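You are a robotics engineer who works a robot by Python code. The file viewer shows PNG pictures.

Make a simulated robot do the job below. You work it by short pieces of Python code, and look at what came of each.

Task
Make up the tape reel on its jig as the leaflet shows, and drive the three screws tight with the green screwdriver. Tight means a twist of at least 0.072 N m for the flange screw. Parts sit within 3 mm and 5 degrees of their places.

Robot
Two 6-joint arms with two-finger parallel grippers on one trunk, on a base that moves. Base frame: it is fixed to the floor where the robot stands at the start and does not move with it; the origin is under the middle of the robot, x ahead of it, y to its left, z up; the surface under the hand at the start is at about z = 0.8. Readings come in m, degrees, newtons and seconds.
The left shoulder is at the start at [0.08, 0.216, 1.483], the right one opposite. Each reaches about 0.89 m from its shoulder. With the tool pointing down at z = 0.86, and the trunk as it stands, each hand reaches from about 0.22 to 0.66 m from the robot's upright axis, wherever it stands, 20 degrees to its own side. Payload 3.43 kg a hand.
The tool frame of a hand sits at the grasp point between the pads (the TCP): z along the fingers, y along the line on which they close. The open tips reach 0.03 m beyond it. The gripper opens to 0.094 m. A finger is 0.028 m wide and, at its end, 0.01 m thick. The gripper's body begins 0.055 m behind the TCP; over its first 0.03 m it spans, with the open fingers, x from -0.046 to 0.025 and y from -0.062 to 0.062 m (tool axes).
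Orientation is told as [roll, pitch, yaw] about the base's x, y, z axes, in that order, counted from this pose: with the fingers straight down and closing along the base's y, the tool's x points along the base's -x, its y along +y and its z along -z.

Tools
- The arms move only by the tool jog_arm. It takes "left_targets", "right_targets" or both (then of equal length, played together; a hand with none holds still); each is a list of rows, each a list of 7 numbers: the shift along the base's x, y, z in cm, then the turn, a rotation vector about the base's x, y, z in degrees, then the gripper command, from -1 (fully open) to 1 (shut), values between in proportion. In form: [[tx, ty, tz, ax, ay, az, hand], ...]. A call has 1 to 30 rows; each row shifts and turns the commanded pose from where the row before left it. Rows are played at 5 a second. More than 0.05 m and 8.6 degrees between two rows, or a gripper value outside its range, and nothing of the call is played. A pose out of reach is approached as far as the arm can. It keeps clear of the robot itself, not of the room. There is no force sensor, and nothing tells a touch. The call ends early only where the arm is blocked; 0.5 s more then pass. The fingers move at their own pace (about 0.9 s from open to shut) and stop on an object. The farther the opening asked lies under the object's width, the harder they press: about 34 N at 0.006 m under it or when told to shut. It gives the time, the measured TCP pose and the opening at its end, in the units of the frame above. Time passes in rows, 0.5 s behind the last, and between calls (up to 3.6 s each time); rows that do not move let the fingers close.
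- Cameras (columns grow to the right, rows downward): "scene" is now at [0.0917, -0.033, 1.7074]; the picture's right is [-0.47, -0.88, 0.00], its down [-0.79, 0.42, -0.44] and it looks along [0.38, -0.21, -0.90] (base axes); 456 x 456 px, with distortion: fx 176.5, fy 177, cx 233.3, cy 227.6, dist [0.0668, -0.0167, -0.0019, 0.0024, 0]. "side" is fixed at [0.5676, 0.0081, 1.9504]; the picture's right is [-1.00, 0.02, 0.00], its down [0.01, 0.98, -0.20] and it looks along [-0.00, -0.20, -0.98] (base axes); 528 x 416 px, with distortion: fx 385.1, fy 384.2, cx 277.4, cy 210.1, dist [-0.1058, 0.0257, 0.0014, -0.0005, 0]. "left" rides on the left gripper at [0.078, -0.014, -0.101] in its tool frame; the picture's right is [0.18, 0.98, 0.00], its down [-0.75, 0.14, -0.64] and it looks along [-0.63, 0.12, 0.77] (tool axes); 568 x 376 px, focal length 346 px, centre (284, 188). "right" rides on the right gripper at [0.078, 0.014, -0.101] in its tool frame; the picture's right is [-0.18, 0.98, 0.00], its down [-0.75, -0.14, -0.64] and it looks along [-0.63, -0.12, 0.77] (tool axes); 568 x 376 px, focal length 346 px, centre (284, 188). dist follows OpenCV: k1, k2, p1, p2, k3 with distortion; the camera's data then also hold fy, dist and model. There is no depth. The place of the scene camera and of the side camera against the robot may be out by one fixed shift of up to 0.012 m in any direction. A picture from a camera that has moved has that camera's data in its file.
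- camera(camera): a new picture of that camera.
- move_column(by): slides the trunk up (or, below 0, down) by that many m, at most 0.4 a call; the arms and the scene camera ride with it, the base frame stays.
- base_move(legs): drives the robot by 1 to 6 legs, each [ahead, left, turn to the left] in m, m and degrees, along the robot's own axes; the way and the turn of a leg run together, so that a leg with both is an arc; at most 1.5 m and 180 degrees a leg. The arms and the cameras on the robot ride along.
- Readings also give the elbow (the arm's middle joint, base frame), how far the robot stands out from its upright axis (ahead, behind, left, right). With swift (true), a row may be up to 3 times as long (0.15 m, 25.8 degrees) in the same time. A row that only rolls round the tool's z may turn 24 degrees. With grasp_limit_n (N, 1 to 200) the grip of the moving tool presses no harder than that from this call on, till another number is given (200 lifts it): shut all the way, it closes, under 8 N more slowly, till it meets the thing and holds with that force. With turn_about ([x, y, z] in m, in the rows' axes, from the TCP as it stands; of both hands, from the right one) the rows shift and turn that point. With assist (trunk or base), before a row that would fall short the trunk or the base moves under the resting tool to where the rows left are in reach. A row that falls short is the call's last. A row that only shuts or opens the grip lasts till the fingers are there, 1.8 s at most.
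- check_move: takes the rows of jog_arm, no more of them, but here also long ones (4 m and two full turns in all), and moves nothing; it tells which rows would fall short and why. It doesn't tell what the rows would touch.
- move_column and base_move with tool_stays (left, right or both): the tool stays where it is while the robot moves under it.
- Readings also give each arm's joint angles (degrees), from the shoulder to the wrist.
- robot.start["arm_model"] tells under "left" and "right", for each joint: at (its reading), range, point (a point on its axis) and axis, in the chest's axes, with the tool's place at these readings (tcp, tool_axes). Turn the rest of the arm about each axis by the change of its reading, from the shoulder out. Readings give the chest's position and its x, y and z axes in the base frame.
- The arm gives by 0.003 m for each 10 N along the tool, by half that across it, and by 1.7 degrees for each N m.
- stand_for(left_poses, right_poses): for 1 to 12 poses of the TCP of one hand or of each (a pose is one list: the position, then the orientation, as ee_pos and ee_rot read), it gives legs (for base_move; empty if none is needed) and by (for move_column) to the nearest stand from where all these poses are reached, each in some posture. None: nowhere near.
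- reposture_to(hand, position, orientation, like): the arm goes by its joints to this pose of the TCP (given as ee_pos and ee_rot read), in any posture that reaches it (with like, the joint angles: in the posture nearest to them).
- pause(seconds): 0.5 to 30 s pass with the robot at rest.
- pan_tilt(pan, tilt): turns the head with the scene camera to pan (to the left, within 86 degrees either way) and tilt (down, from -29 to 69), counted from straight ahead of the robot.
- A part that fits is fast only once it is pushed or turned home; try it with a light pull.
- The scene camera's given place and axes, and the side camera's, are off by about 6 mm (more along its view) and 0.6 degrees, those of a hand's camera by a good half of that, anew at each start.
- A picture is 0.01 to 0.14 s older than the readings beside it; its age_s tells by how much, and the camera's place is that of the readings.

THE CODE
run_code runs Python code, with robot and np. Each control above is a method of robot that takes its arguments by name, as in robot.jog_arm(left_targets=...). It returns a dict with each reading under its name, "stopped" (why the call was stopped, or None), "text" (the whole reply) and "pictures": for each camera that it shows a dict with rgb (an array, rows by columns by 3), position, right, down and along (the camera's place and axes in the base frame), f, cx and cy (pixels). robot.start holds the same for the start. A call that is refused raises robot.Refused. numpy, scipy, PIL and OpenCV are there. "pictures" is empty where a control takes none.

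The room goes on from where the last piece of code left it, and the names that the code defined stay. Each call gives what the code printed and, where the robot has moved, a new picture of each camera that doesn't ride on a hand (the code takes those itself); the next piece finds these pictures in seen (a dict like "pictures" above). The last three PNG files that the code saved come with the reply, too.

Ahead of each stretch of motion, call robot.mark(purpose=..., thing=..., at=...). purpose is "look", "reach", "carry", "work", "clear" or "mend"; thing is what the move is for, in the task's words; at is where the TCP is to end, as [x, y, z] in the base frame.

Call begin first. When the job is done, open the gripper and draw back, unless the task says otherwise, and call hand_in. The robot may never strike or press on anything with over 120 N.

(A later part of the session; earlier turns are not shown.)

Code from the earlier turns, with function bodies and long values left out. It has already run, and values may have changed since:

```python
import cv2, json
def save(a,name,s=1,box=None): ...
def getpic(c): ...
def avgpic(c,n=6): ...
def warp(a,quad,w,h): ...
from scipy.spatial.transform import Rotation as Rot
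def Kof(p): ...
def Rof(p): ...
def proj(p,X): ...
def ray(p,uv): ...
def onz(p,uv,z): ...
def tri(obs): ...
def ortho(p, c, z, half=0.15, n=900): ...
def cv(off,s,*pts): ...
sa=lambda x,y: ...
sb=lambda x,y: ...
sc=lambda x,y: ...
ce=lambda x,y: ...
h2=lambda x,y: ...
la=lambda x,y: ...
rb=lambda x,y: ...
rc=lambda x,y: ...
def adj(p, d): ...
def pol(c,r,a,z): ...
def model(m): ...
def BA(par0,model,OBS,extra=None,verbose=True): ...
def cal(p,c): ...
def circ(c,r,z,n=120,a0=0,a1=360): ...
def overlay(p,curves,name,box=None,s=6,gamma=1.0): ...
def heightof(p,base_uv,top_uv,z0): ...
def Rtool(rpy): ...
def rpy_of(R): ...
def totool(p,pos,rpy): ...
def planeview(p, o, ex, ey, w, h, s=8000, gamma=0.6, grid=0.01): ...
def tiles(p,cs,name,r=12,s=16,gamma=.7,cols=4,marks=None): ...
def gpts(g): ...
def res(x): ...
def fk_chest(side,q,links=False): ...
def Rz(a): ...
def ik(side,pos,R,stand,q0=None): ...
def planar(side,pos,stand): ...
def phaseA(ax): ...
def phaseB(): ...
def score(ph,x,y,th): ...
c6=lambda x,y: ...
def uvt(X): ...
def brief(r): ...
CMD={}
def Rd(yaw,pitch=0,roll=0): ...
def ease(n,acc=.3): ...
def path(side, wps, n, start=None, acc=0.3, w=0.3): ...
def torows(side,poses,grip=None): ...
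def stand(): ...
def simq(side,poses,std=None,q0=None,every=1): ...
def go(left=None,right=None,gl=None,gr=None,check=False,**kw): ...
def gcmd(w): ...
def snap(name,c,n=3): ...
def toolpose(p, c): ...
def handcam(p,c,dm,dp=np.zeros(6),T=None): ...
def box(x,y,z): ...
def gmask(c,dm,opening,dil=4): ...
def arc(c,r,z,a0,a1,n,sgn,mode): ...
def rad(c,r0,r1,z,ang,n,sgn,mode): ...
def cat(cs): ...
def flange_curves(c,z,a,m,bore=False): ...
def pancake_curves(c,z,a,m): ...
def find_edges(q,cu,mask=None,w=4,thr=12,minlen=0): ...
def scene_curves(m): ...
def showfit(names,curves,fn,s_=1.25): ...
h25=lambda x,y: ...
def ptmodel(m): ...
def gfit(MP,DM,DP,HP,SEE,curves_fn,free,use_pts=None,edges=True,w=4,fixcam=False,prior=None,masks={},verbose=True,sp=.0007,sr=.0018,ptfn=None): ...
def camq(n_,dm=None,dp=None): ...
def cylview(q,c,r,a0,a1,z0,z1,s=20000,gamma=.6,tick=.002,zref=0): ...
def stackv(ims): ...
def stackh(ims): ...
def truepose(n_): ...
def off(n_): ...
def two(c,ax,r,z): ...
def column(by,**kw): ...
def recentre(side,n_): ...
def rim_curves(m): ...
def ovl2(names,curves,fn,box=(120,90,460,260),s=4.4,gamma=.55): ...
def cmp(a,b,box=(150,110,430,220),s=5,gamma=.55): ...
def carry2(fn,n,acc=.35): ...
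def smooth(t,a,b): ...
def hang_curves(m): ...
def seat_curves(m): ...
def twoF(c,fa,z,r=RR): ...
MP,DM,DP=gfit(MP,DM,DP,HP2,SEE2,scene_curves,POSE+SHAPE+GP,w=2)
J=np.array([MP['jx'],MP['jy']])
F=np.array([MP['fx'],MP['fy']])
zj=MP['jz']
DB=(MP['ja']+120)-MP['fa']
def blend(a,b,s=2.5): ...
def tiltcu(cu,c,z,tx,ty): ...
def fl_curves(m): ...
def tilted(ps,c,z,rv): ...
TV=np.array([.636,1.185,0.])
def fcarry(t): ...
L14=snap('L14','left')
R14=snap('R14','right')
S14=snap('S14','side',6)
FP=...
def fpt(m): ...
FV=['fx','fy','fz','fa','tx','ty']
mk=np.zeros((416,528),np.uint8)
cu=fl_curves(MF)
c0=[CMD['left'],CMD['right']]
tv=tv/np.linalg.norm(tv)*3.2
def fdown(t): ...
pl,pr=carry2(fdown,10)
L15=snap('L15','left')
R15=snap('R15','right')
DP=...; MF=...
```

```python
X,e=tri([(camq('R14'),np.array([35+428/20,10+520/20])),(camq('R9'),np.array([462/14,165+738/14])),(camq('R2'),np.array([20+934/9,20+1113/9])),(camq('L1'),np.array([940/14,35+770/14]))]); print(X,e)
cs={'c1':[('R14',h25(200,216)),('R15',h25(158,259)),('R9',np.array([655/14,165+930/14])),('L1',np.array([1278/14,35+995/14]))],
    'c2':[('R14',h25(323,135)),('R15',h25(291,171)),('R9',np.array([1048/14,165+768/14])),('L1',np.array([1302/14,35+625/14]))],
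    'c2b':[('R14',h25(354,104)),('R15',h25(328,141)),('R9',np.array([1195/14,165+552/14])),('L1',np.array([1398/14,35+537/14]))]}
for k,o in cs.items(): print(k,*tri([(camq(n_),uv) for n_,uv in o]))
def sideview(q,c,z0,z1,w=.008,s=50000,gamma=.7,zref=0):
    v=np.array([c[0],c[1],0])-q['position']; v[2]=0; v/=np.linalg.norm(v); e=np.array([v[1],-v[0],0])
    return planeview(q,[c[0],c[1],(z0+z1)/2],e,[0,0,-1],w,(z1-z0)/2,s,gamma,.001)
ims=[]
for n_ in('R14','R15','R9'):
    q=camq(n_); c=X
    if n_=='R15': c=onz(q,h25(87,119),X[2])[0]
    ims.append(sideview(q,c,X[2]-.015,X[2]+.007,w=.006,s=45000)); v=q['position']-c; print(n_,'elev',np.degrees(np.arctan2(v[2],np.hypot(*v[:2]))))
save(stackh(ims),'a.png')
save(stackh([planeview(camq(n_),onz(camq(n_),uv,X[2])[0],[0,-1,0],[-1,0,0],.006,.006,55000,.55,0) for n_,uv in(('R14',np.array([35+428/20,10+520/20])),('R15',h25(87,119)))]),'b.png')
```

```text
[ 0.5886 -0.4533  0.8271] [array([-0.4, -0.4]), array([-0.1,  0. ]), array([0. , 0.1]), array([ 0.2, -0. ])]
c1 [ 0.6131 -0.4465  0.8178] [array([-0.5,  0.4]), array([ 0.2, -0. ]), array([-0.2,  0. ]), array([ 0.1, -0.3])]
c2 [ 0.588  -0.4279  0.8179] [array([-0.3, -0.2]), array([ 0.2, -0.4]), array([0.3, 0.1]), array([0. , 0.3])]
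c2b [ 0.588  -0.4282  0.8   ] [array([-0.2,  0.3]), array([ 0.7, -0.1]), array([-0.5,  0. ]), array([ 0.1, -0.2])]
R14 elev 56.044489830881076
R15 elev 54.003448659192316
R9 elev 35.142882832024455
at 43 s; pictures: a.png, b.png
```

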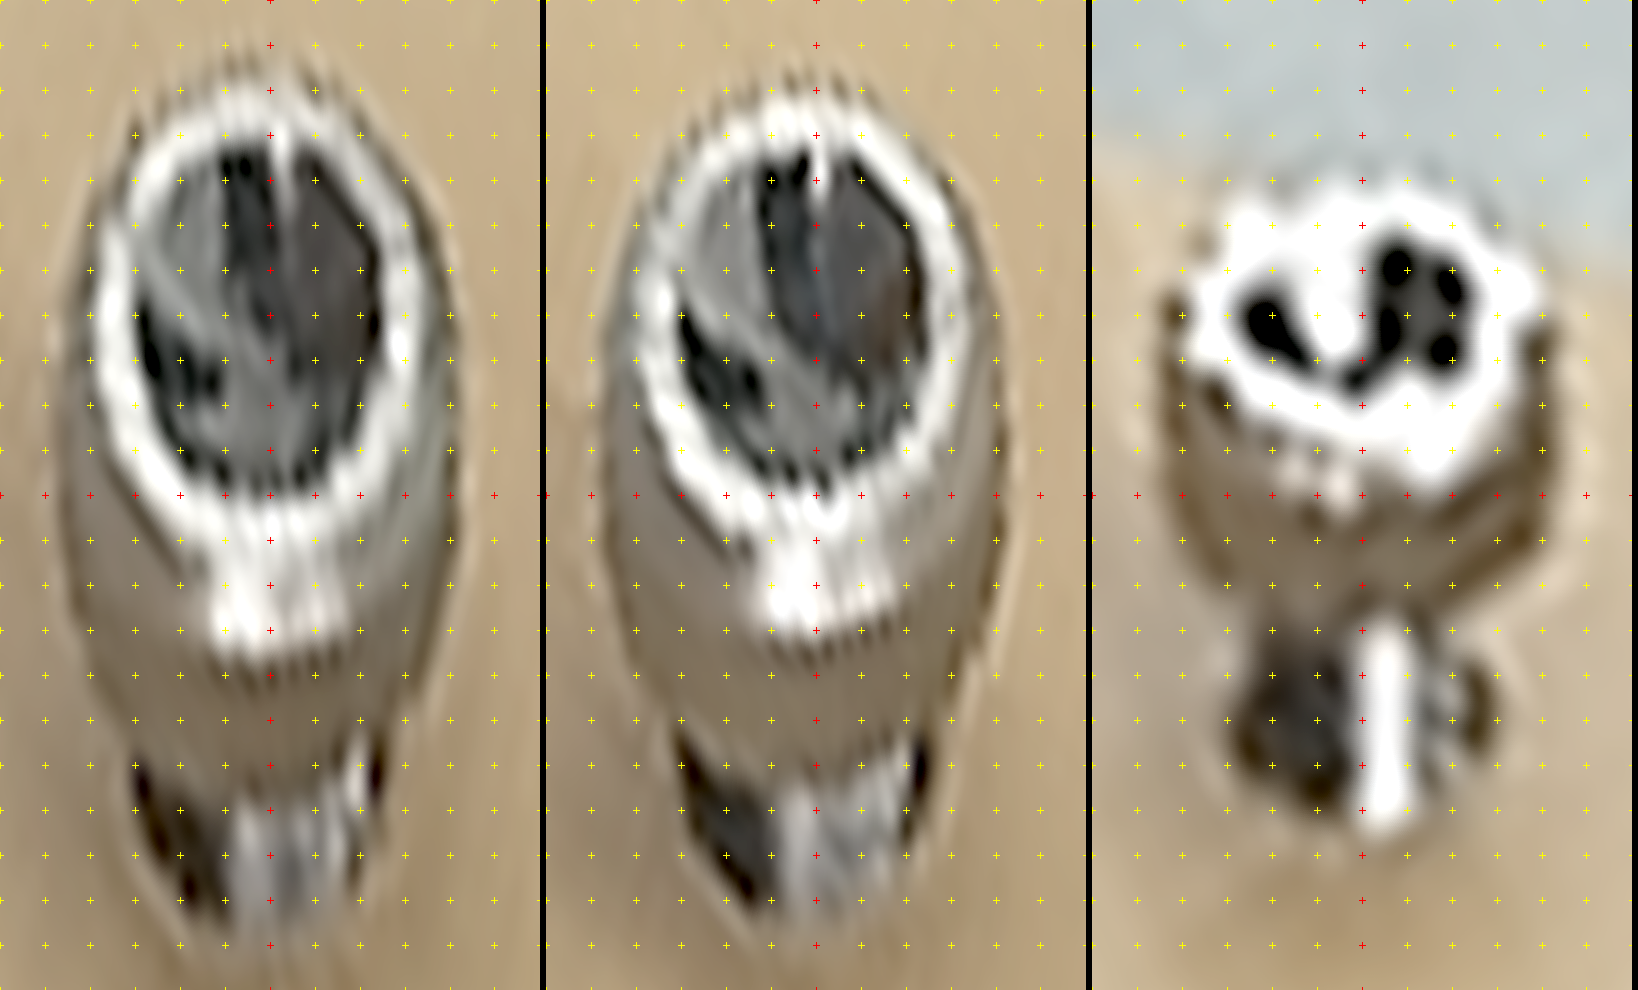

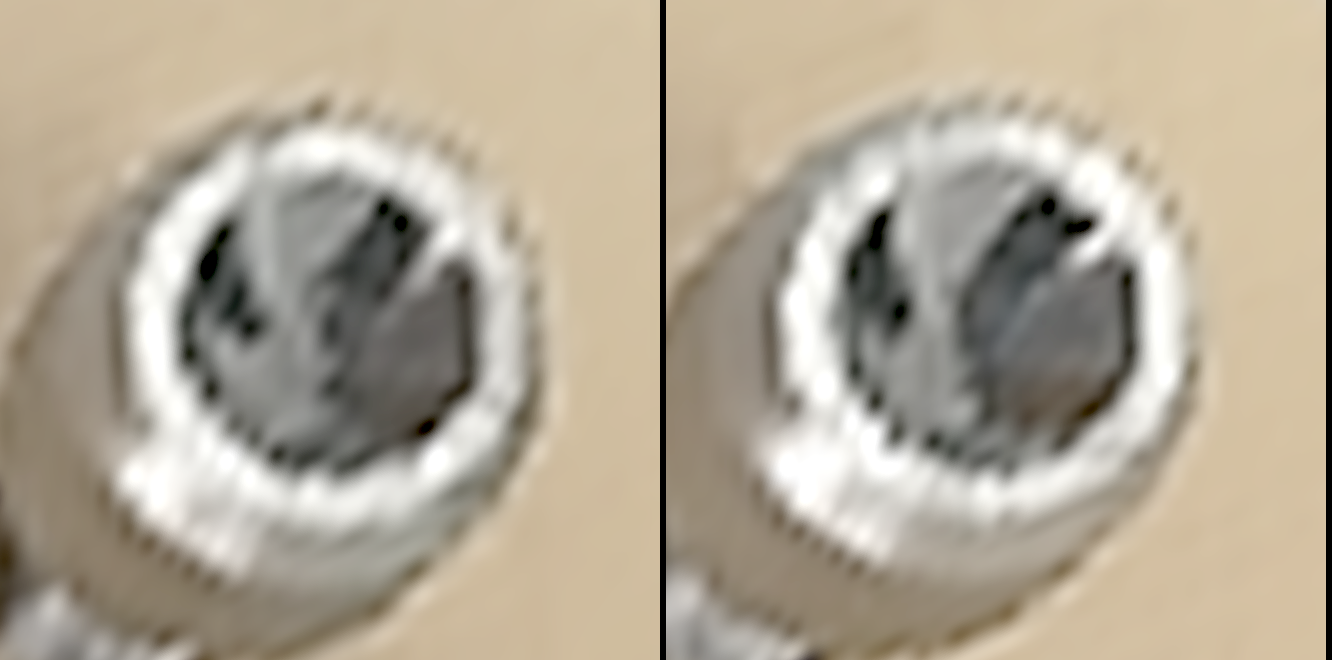

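```python
SCR={3:np.array([.5886,-.4533,.8271]),2:np.array([.5708,-.4773,.8271]),1:np.array([.5530,-.5013,.8271])}
HA={'A':MP['ja']+60,'B':MP['ja']+180,'C':MP['ja']-60}
YAW={'A':HA['A'],'B':HA['B']-180,'C':HA['C']}; XO={'A':.004,'B':-.004,'C':.004}
def scr_pose(P,k,ztip,side='right'):
    R=Rd(YAW[k]); return (np.array([P[0],P[1],ztip+.03])-R@[XO[k],0,0],R)
park=(np.array([J[0],J[1]+.205,.915]),Rd(-90,-38))
pre=scr_pose(SCR[3],'A',.8345)
l0,r0=CMD['left'],CMD['right']
pl=[l0]+path('left',[(l0[0]+[0,0,.018],l0[1]),(l0[0]+[.003,.012,.045],Rd(-158,-3)),park],19)
pr=[r0]+path('right',[(r0[0]+[0,0,.018],r0[1]),(r0[0]+[0,-.02,.032],Rd(33,2)),(pre[0]+[0,.012,.014],Rd(25)),pre],19)
gl=[gcmd(.029)]*7+[-1.]*13; gr=[gcmd(.029)]*10+[gcmd(.017)]*10
print(simq('left',pl,every=4).round(1)); print(simq('right',pr,every=4).round(1))
print(np.array([p for p,_ in pl]).round(3)[:9]); print(np.array([p for p,_ in pr]).round(3))
go(pl,pr,gl,gr,check=True)
```

```text
[[ -25.4    3.4    0.    98.1    4.3 -103.1 -116.5    0.    11.9]
 [ -25.3    3.7    0.   103.3    3.9 -108.5 -114.2    0.     6.5]
 [ -21.3    0.9    0.   109.6    5.9 -109.8  -97.8    0.     5.2]
 [  -9.9   -4.9    0.   114.6   19.1 -103.1  -82.     0.    11.9]
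 [   2.8  -11.9    0.   117.1   32.6  -93.   -70.7    0.    22. ]
 [   6.3  -13.9    0.   117.4   35.8  -89.9  -67.6    0.    25.1]]
[[-11.8  30.3   0.   59.1  -2.3 -93.3 -47.5   0.   21.7]
 [-11.7  29.9   0.   63.4  -2.3 -97.  -47.6   0.   18. ]
 [ -8.   29.    0.   67.   -1.  -96.4 -48.3   0.   18.6]
 [ -4.2  31.4   0.   62.1  -0.2 -93.2 -47.9   0.   21.8]
 [ -1.4  34.4   0.   54.8   0.  -89.1 -47.4   0.   25.9]
 [ -0.7  35.3   0.   51.4   0.  -86.7 -47.2   0.   28.3]]
[[ 0.49  -0.129  0.862]
 [ 0.49  -0.129  0.864]
 [ 0.49  -0.129  0.872]
 [ 0.49  -0.129  0.881]
 [ 0.491 -0.127  0.893]
 [ 0.492 -0.121  0.903]
 [ 0.494 -0.115  0.907]
 [ 0.495 -0.11   0.909]
 [ 0.497 -0.105  0.91 ]]
[[ 0.588 -0.351  0.86 ]
 [ 0.588 -0.351  0.862]
 [ 0.588 -0.351  0.866]
 [ 0.588 -0.351  0.873]
 [ 0.588 -0.351  0.879]
 [ 0.588 -0.356  0.886]
 [ 0.588 -0.364  0.891]
 [ 0.588 -0.373  0.892]
 [ 0.588 -0.381  0.891]
 [ 0.589 -0.39   0.891]
 [ 0.589 -0.399  0.89 ]
 [ 0.59  -0.408  0.888]
 [ 0.591 -0.417  0.886]
 [ 0.592 -0.425  0.884]
 [ 0.592 -0.433  0.881]
 [ 0.592 -0.44   0.878]
 [ 0.592 -0.445  0.874]
 [ 0.592 -0.449  0.869]
 [ 0.592 -0.451  0.866]
 [ 0.592 -0.452  0.864]]
left_targets 20 max step cm 1.19 deg 7.46
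right_targets 20 max step cm 1.01 deg 1.35
every row is in reach
at 43 s; pictures: scene, side
```

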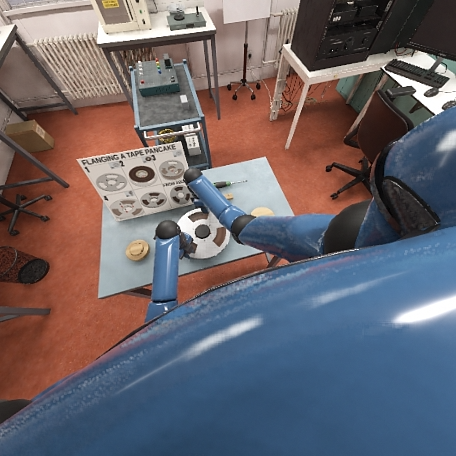

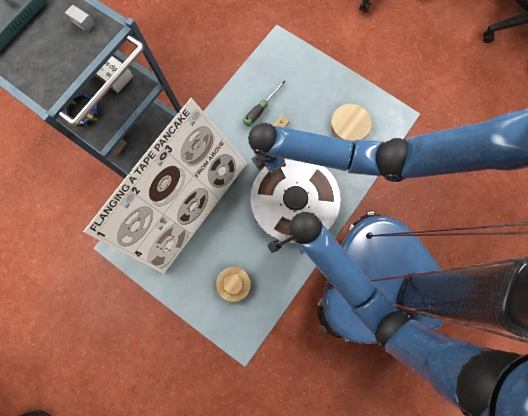

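```python
robot.mark(purpose='clear',thing='second flange',at=[float(v) for v in park[0]])
r=go(pl[:1],pr[:1],gl[:1],gr[:1])
if min(r['left_opening'],r['right_opening'])>.026:
    robot.mark(purpose='reach',thing='first screw',at=[float(v) for v in pre[0]])
    r=go(pl[1:],pr[1:],gl[1:],gr[1:])
    L16=snap('L16','left'); R16=snap('R16','right'); S16=snap('S16','side',6)
    save(L16['rgb'],'a.png',2.5); save(R16['rgb'],'b.png',2.5)
```

```text
t 44.1 stopped None
  left [0.4925, -0.1292, 0.8613] [0.6, -4.3, -167.7] open 0.0295 [-25.4, 3.4, 0.0, 98.3, 4.2, -103.2, -117.0]  read-cmd mm [ 2.1  0.  -0.4] deg [-0.11 -0.24 -0.47]
  right [0.586, -0.3507, 0.8579] [1.3, 4.6, 35.1] open 0.0292 [-11.8, 30.0, 0.0, 59.7, -2.5, -93.8, -47.7]  read-cmd mm [-1.9 -0.1 -2. ] deg [-0.13  0.22  0.25]
  base [0.1011, 0.0029, -24.4] chest [0.1006, 0.0002, 1.3987]
t 48.8 stopped None
  left [0.5161, -0.0436, 0.9144] [0.3, -37.9, -90.4] open 0.094 [6.5, -13.9, 0.0, 117.6, 35.9, -90.1, -67.9]  read-cmd mm [ 0.6  1.4 -0.6] deg [ 0.1  -0.24 -0.22]
  right [0.5909, -0.4516, 0.8635] [0.0, 0.1, 23.6] open 0.0173 [-0.6, 34.9, 0.0, 52.1, 0.0, -87.1, -47.4]  read-cmd mm [-1.4  0.1 -1. ] deg [-0.04  0.09  0.09]
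  base [0.1011, 0.0029, -24.4] chest [0.1006, 0.0002, 1.3987]
at 49 s; pictures: scene, side, a.png, b.png
```

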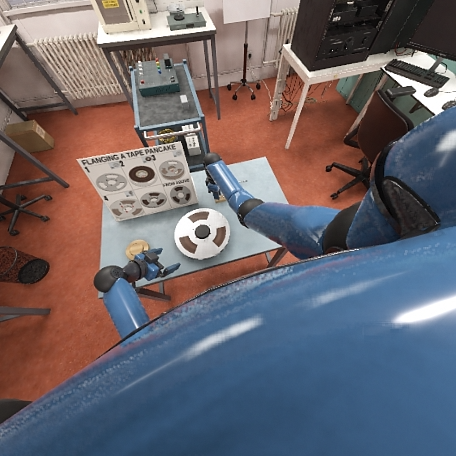

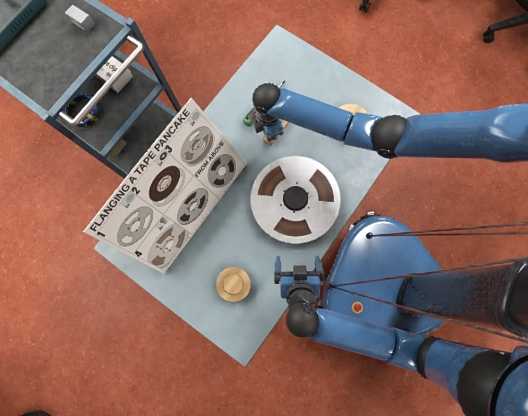

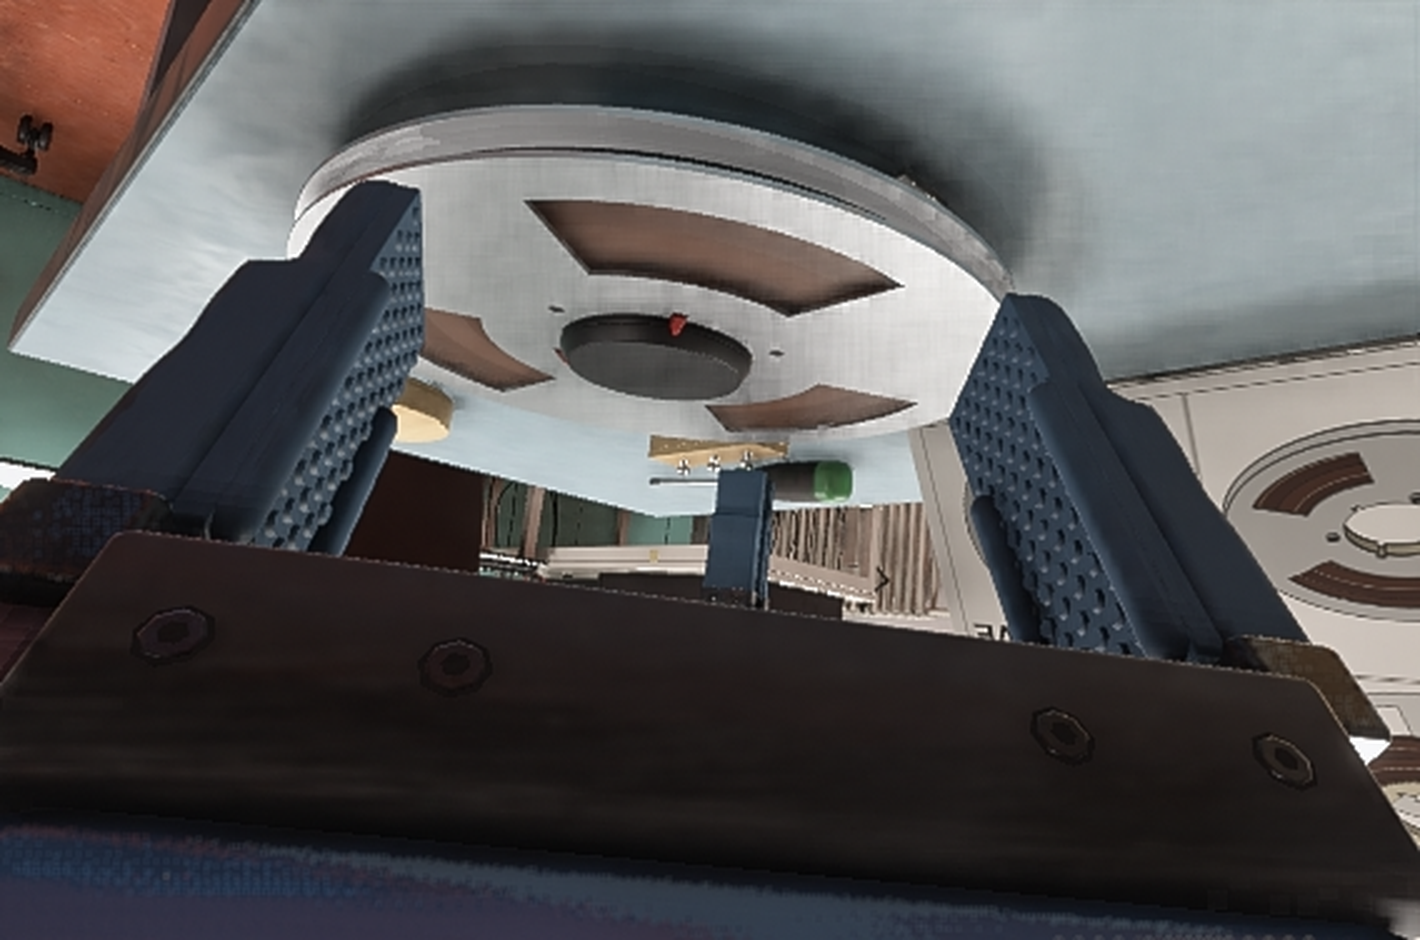

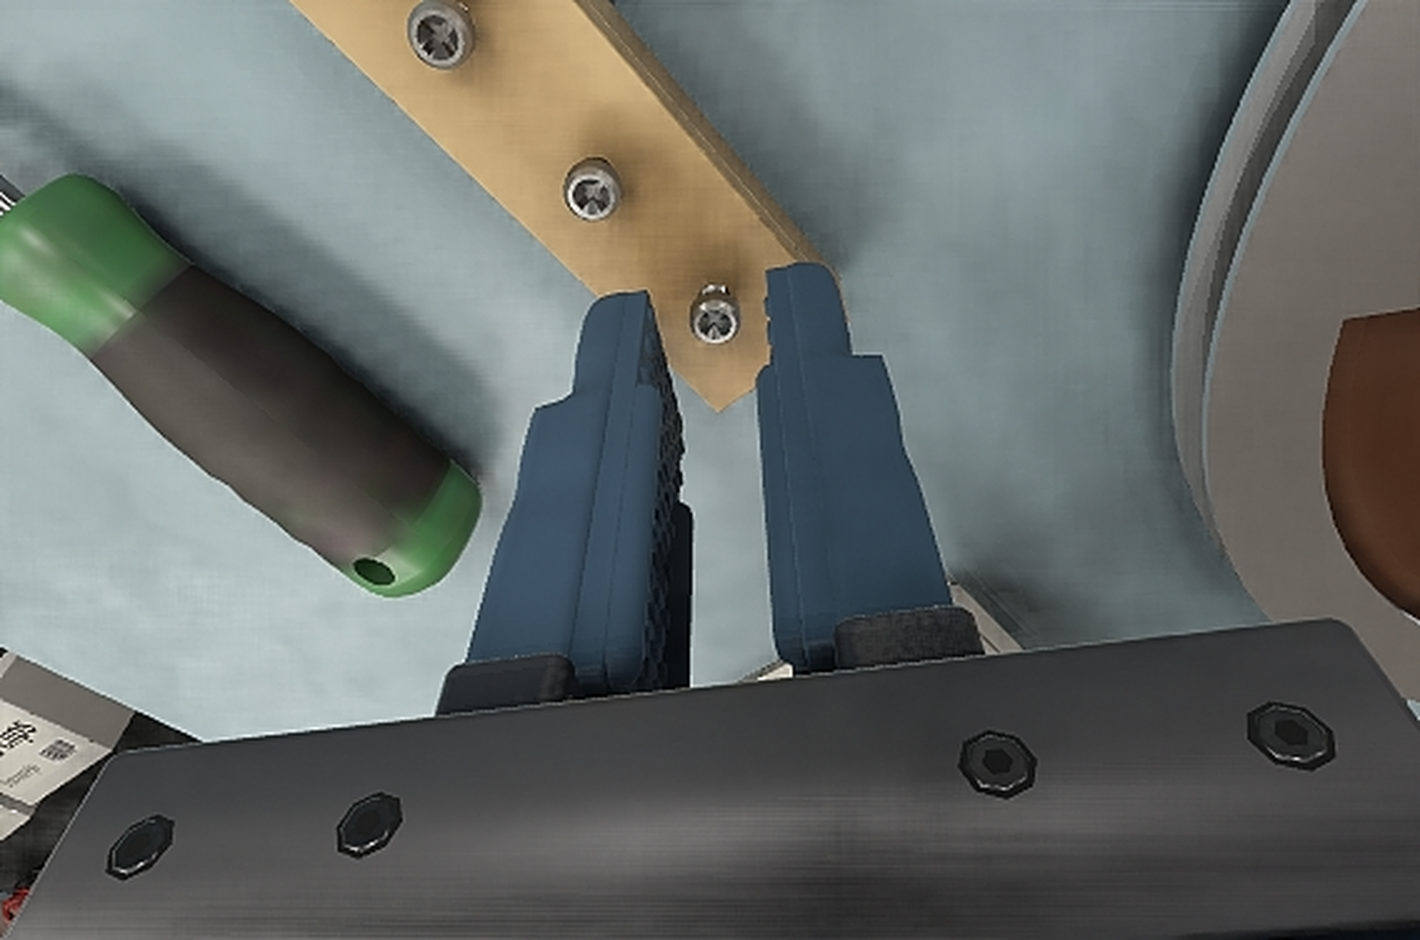

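```python
def reel_curves(m):
    c=(m['fx'],m['fy']); jc=(m['jx'],m['jy'])
    return {'F':tiltcu(flange_curves(c,m['fz'],m['fa'],m,True),c,m['fz'],m['tx'],m['ty']),
            'J':cat([arc(jc,m['Rf'],m['jz']-.0015,0,360,240,1,2)]),'S':cat([arc(jc,m['rs'],m['jz']+m['hs'],0,360,80,1,1)]),
            'K':cat([arc(SCR[k],m['rtop'],SCR[k][2],0,360,24,1,0) for k in(1,2,3)])}
MF.update(fx=J[0],fy=J[1],fz=.8328,tx=0.,ty=0.,rs=.034,hs=.0218,rtop=.0036)
for w in(4,2): MF,_,DP=gfit(MF,DM,DP,['L16'],{'L16':'FJS','S16':'F'},reel_curves,FV,fixcam=True,w=w,verbose=w==2,sr=.002)
print('offset',(np.array([MF['fx'],MF['fy']])-J)*1000,'angle',MF['fa']-MP['ja']-120,'top over lower',MF['fz']-zj)
cu=reel_curves(MF); overlay(camq('L16'),[cu['F'][0],cu['J'][0],cu['S'][0]],'a.png',(105,30,420,200),5,.8)
q=camq('R16'); uvs={1:h25(438,38),2:h25(592,196),3:h25(715,323)}
ims=[planeview(q,onz(q,uvs[k],.8271)[0],[0,-1,0],[-1,0,0],.006,.006,42000,.7,.001) for k in(1,2,3)]
save(stackh(ims),'b.png')
for k in uvs: print(k,onz(q,uvs[k],.8271)[0],proj(q,SCR[k])[0]-uvs[k])
print(off('R16'))
```

```text
L16F:105/0.15  L16J:76/0.45  L16S:43/0.20  S16F:249/0.12  
fx=0.5154(0.0001), fy=-0.2495(0.0001), fz=0.8333(0.0001), fa=83.4932(0.1251), tx=0.1704(0.0647), ty=-0.1046(0.0949)
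L16 [-0.23  0.11  1.77] [ 0.32 -0.08 -0.04]
offset [-0.0559  0.5097] angle -0.018824473074857906 top over lower 0.013245640220028387
1 [ 0.5535 -0.5014  0.8271] [ 0.2458 -1.4656]
2 [ 0.5711 -0.4773  0.8271] [ 0.0409 -0.711 ]
3 [ 0.5886 -0.4534  0.8271] [0.3357 0.0471]
(array([-1.1109, -0.0991, -1.7141]), array([0.0139, 0.0988, 0.0662]))
at 49 s; pictures: a.png, b.png
```

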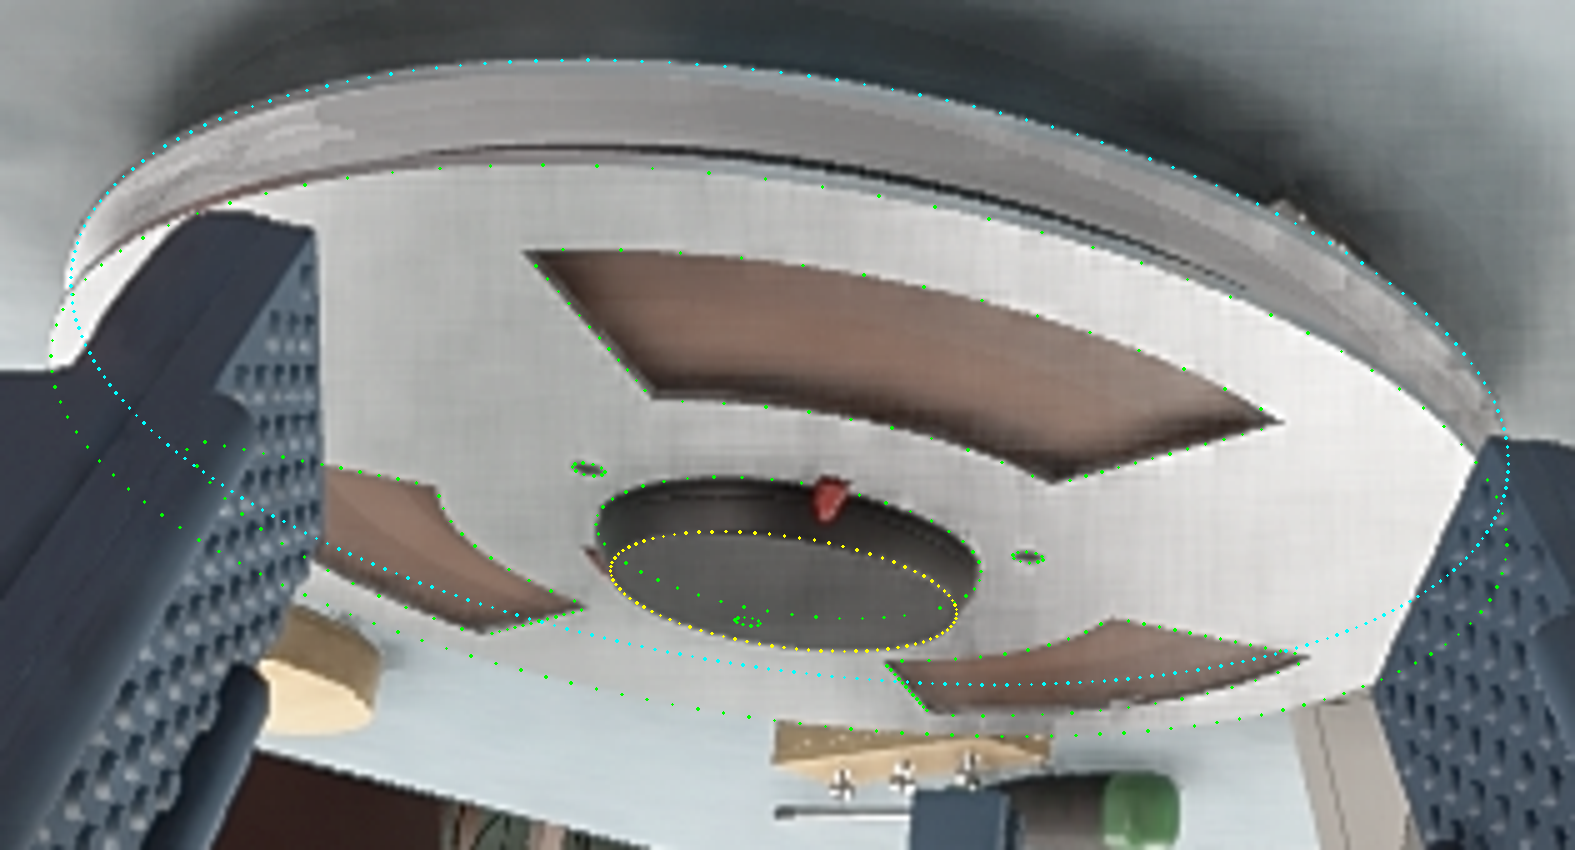

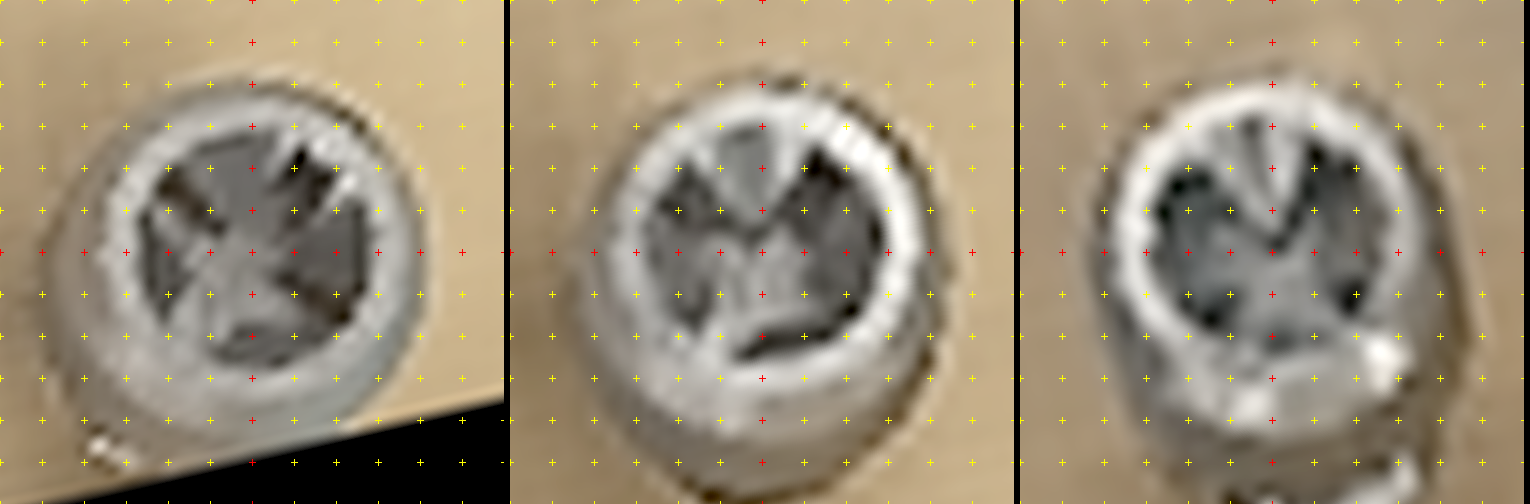

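```python
def ringc(q,c,rr=.0031,wd=.0005,search=.0012):
    # centre of the bright ring on a screw head, by matching in the head's plane
    s_=20000; a=planeview(q,c,[1,0,0],[0,1,0],.006,.006,s_,1,0).mean(2)
    t=(np.arange(a.shape[0])+.5)/s_-.006; U,V=np.meshgrid(t,t); best=None
    for dx in np.arange(-search,search+1e-9,.00005):
        for dy in np.arange(-search,search+1e-9,.00005):
            r_=np.hypot(U[::2,::2]-dx,V[::2,::2]-dy); k=np.exp(-.5*((r_-rr)/.0003)**2); k2=np.exp(-.5*((r_-rr+.0008)/.0003)**2)
            sc_=(k*a[::2,::2]).sum()/k.sum()-(k2*a[::2,::2]).sum()/k2.sum()
            if best is None or sc_>best[0]: best=(sc_,dx,dy)
    return np.array(c)+[best[1],best[2],0]
KP={}
for n_,ks in(('R16',(1,2,3)),('R14',(3,)),('R15',(3,)),('R2',(1,2,3)),('R9',(3,))):
    q=camq(n_)
    for k in ks: KP.setdefault('s%d'%k,{})[n_]=proj(q,ringc(q,SCR[k]))[0]
KP['c1']={'R16':h25(719,413),'R14':h25(200,216),'R15':h25(158,259)}
def kpt(m):
    e=np.array([np.cos(np.radians(m['ka'])),np.sin(np.radians(m['ka'])),0]); c=np.array([m['kx'],m['ky'],m['kz']])
    return {'s1':c-m['kd']*e,'s2':c,'s3':c+m['kd']*e,'c1':np.array([m['c1x'],m['c1y'],m['c1z']])}
MK=dict(kx=.5708,ky=-.4773,kz=.8271,ka=53.5,kd=.03,c1x=.6131,c1y=-.4465,c1z=.8179)
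MK,_,DPk=gfit(MK,DM,DP,['R16'],{n_:'' for n_ in('R14','R15','R2','R9')},None,list(MK),use_pts=KP,ptfn=kpt,edges=False,fixcam=True,sr=.001,prior={'kd':(.03,.0001),'kz':(.8271,.0002)})
DP['R16']=DPk['R16']; SCR={k:kpt(MK)['s%d'%k] for k in(1,2,3)}; print(SCR,off('R16'))
t,R=truepose('R16'); print('screw in tool',R.T@(ringc(camq('R16'),SCR[3])-t))
```

```text
kx=0.5710(0.0002), ky=-0.4774(0.0001), kz=0.8271(0.0002), ka=53.5671(0.2319), kd=0.0300(0.0001), c1x=0.6133(0.0004), c1y=-0.4467(0.0002), c1z=0.8175(0.0006)
R16 [-0.31 -0.04  0.15] [-0.  0.  0.]
{1: array([ 0.5532, -0.5015,  0.8271]), 2: array([ 0.571 , -0.4774,  0.8271]), 3: array([ 0.5888, -0.4533,  0.8271])} (array([-1.4202, -0.1417, -1.5685]), array([0.0128, 0.1033, 0.0682]))
screw in tool [ 0.0025 -0.0006  0.0359]
at 49 s; pictures: none, as the robot has not moved
```

```python
recentre('right','R16')
tg=scr_pose(SCR[3],'A',.8213)
robot.mark(purpose='reach',thing='first screw',at=[float(v) for v in tg[0]])
pr=path('right',[tg],4)+[tg]*2
r=go(None,pr,None,[gcmd(.017)]*5+[1.],grasp_limit_n=6)
R17=snap('R17','right'); L17=snap('L17','left')
save(R17['rgb'],'a.png',7,(160,0,380,200))
save(L17['rgb'],'b.png',14,(250,165,350,225))
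```

```text
t 51.8 stopped None
  left [0.5162, -0.0436, 0.9143] [0.3, -37.9, -90.4] open 0.094 [6.5, -13.9, 0.0, 117.6, 35.9, -90.1, -67.9]  read-cmd mm [ 0.7  1.4 -0.7] deg [ 0.1  -0.24 -0.22]
  right [0.5913, -0.4527, 0.8521] [0.1, 0.1, 23.7] open 0.0077 [-0.6, 35.6, 0.0, 48.9, 0.0, -84.7, -47.4]  read-cmd mm [-1.2 -1.   0.8] deg [0.05 0.13 0.19]
  base [0.1011, 0.0029, -24.4] chest [0.1007, 0.0002, 1.3987]
at 52 s; pictures: scene, side, a.png, b.png
```

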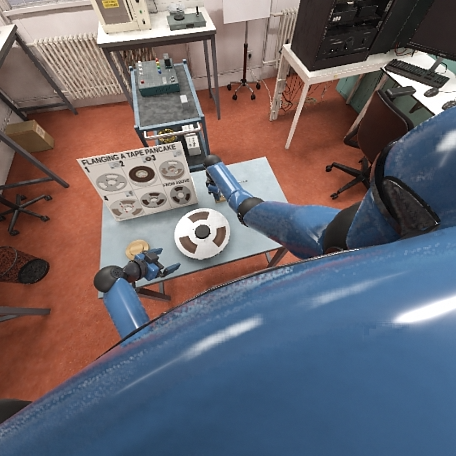

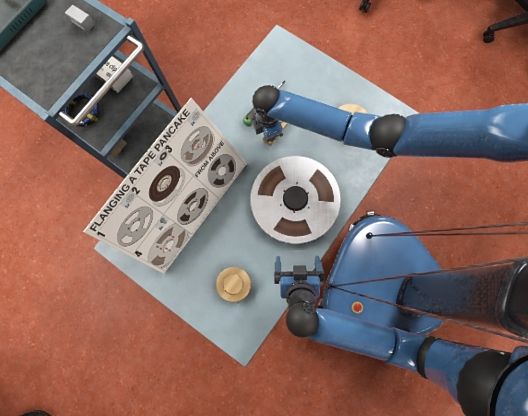

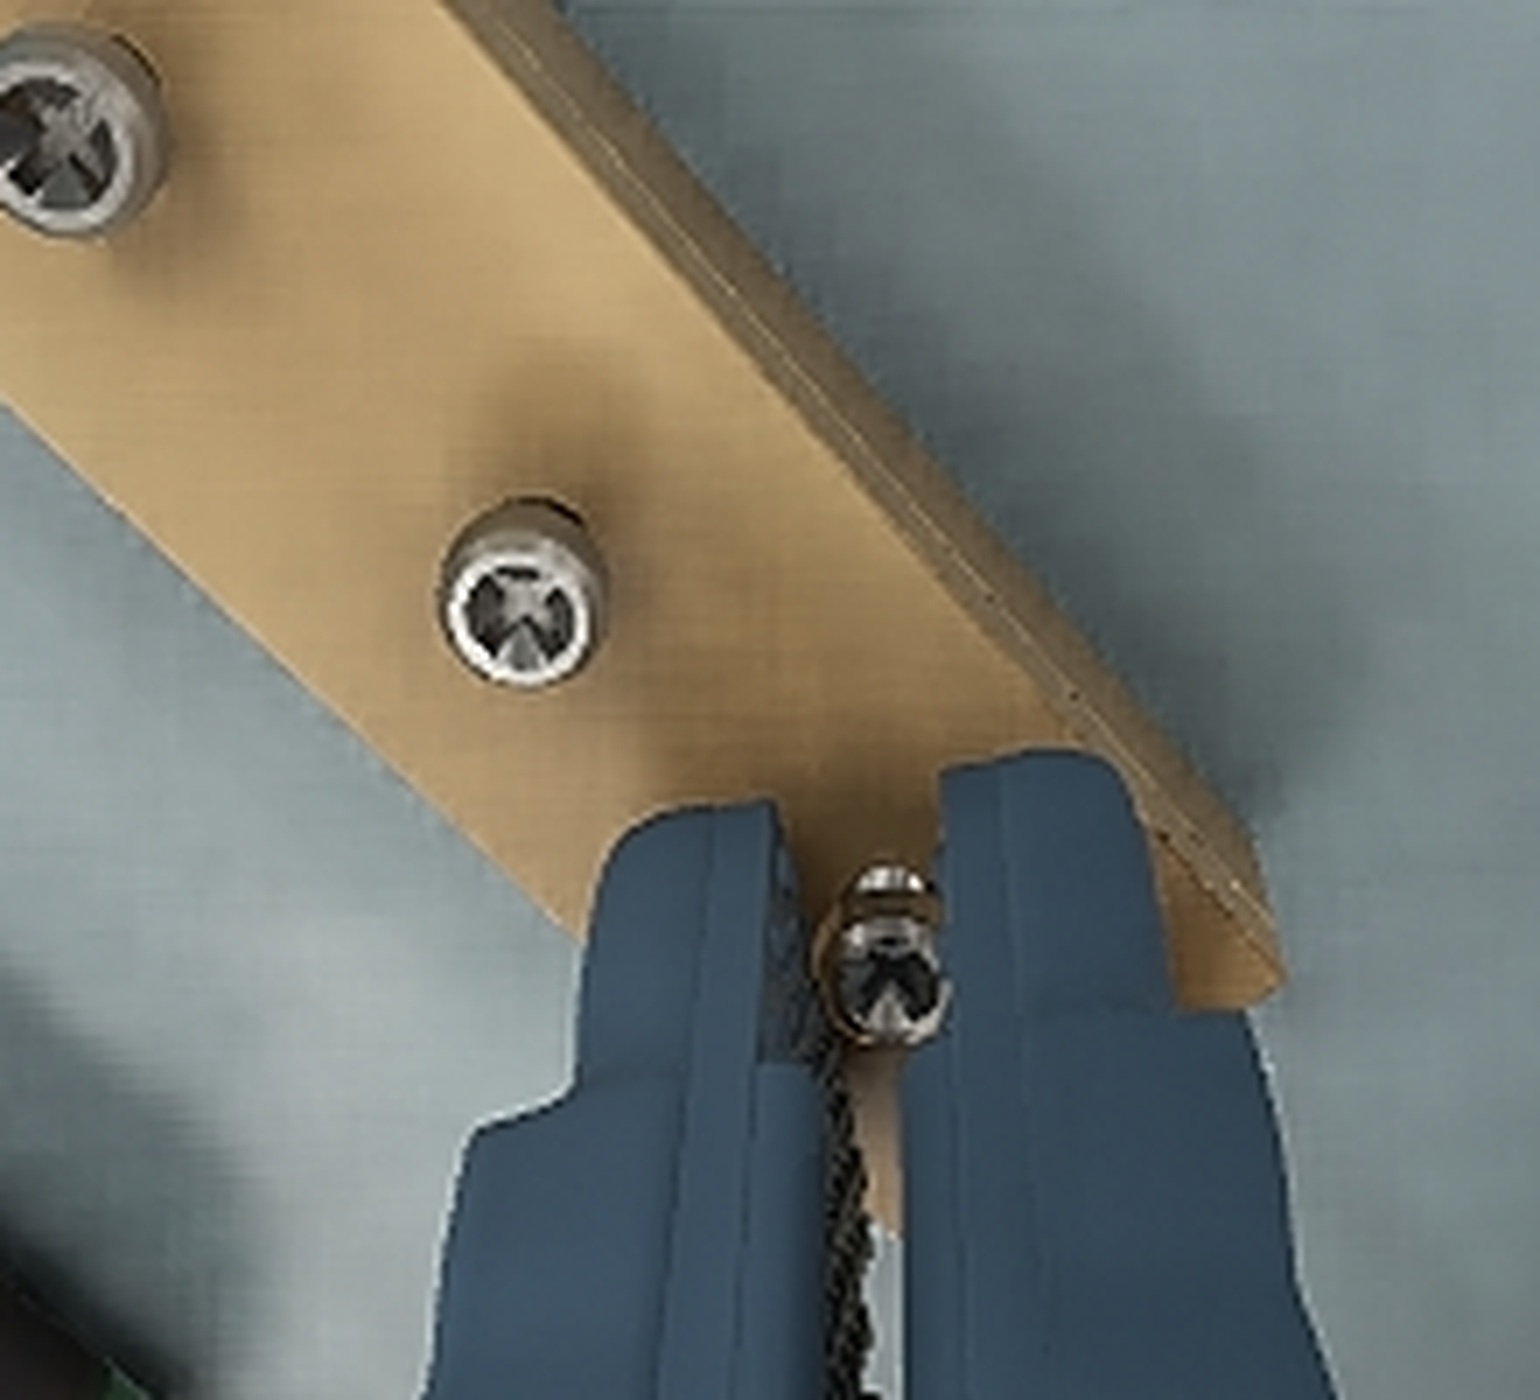

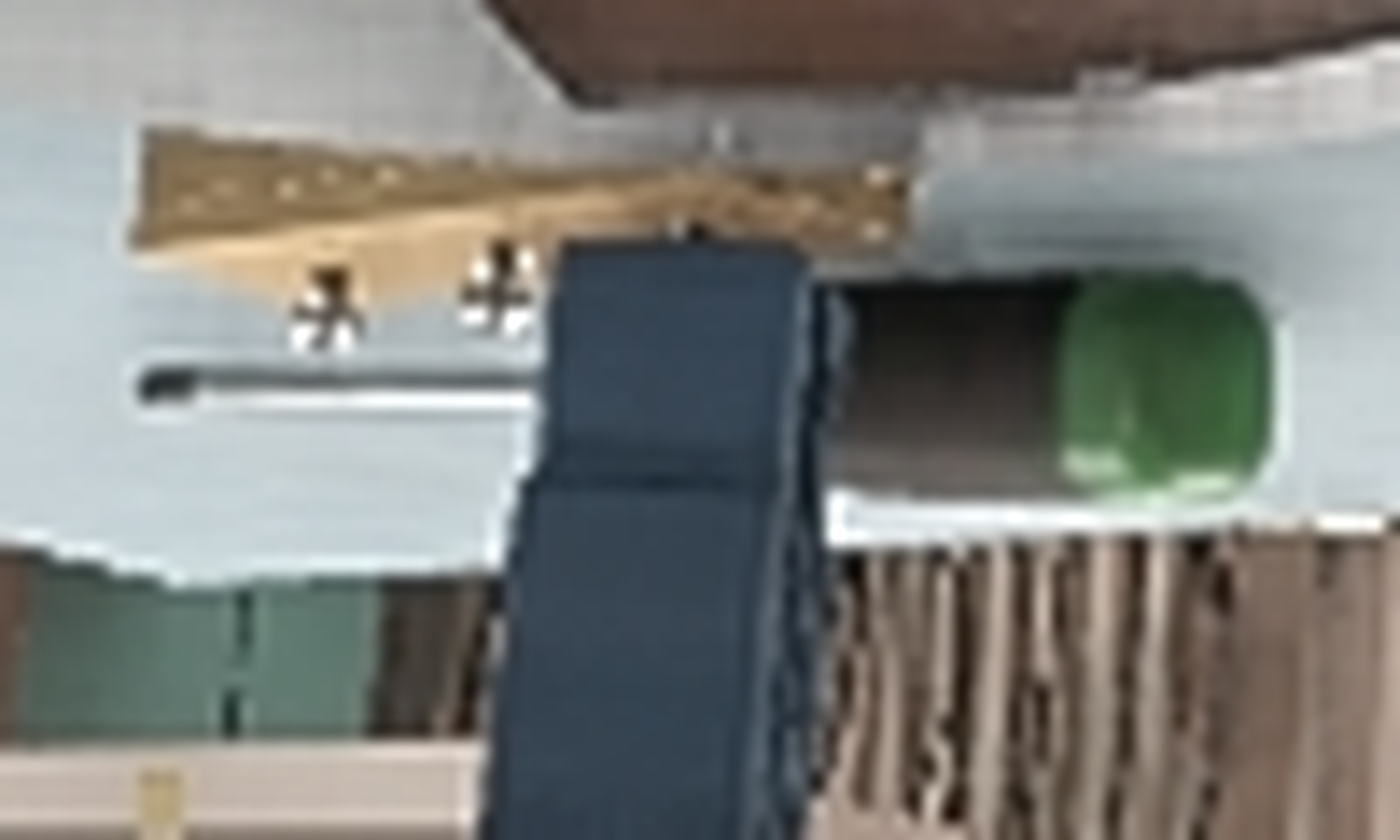

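```python
def fit_on_screws(n_,ks,extra=None):
    q=camq(n_); P_={'s%d'%k:{n_:proj(q,ringc(q,SCR[k],search=.0018))[0]} for k in ks}
    if extra: P_.update(extra)
    _,_,d=gfit(MK,DM,DP,[n_],{},None,[],use_pts=P_,ptfn=kpt,edges=False,fixcam=True,sr=.001,verbose=False); DP[n_]=d[n_]
    print(n_,'dev',(d[n_][:3]*1000).round(2),'true-cmd',*off(n_))
fit_on_screws('R17',(2,3),{'s1':{'R17':np.array([160+55/7,150/7])}})
t,R=truepose('R17'); HEAD=R.T@(ringc(camq('R17'),SCR[3])-t); print('head top in tool',HEAD)
JF=np.array([MF['fx'],MF['fy']]); ZT=MF['fz']; HOLE={k:pol(JF,.048,a,ZT) for k,a in HA.items()}; print(HOLE)
LS=.016
def tip_pose(k,dz,tip):
    R=Rd(YAW[k]); return (HOLE[k]+[0,0,dz]-R@tip,R)
TIP=HEAD+[0,0,LS]
tg=tip_pose('A',.007,TIP); c=CMD['right']
pr=path('right',[(c[0]+[0,0,.012],c[1])],3,acc=.5); 
pr=path('right',[(c[0]+[0,0,.014],c[1]),(c[0]+[-.001,.02,.04],c[1]),(tg[0]+[.002,-.025,.014],tg[1]),tg],19)
print(np.array([p for p,_ in pr]).round(4))
robot.mark(purpose='carry',thing='first screw',at=[float(v) for v in tip_pose('A',-.003,TIP)[0]])
r=go(None,pr)
R18=snap('R18','right'); L18=snap('L18','left')
save(R18['rgb'],'a.png',2.5); save(R18['rgb'],'b.png',14,(245,70,335,160))
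save(L18['rgb'],'c.png',14,(260,115,360,185))
```

```text
R17 dev [0.74 0.39 0.44] true-cmd [-0.9358 -0.4037  0.9851] [0.0294 0.0877 0.1652]
head top in tool [0.0036 0.0003 0.0252]
{'A': array([ 0.5594, -0.2304,  0.8333]), 'B': array([ 0.4768, -0.221 ,  0.8333]), 'C': array([ 0.51  , -0.2972,  0.8333])}
[[ 0.5925 -0.4517  0.8538]
 [ 0.5925 -0.4517  0.8608]
 [ 0.5924 -0.4506  0.8713]
 [ 0.592  -0.4417  0.8851]
 [ 0.5913 -0.4291  0.8915]
 [ 0.59   -0.4155  0.8924]
 [ 0.5879 -0.4002  0.8932]
 [ 0.5854 -0.3837  0.8938]
 [ 0.5824 -0.3661  0.8943]
 [ 0.5792 -0.3479  0.8947]
 [ 0.576  -0.3293  0.8951]
 [ 0.5728 -0.3108  0.8953]
 [ 0.5698 -0.2925  0.8954]
 [ 0.5673 -0.275   0.8955]
 [ 0.5654 -0.2593  0.8956]
 [ 0.5642 -0.2465  0.8936]
 [ 0.5634 -0.2371  0.8873]
 [ 0.563  -0.2312  0.8829]
 [ 0.5629 -0.2292  0.8816]]
t 55.9 stopped None
  left [0.5162, -0.0435, 0.9143] [0.3, -37.9, -90.4] open 0.094 [6.5, -13.9, 0.0, 117.6, 35.8, -90.1, -67.9]  read-cmd mm [ 0.7  1.5 -0.7] deg [ 0.1  -0.24 -0.22]
  right [0.5617, -0.2281, 0.8834] [0.0, 0.1, 23.6] open 0.0077 [-24.5, 19.8, 0.0, 80.2, 0.0, -100.1, -23.5]  read-cmd mm [-1.2  1.1  1.8] deg [-0.04  0.09  0.09]
  base [0.1011, 0.0029, -24.4] chest [0.1006, 0.0003, 1.3987]
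at 56 s; pictures: scene, side, a.png, b.png, c.png
```

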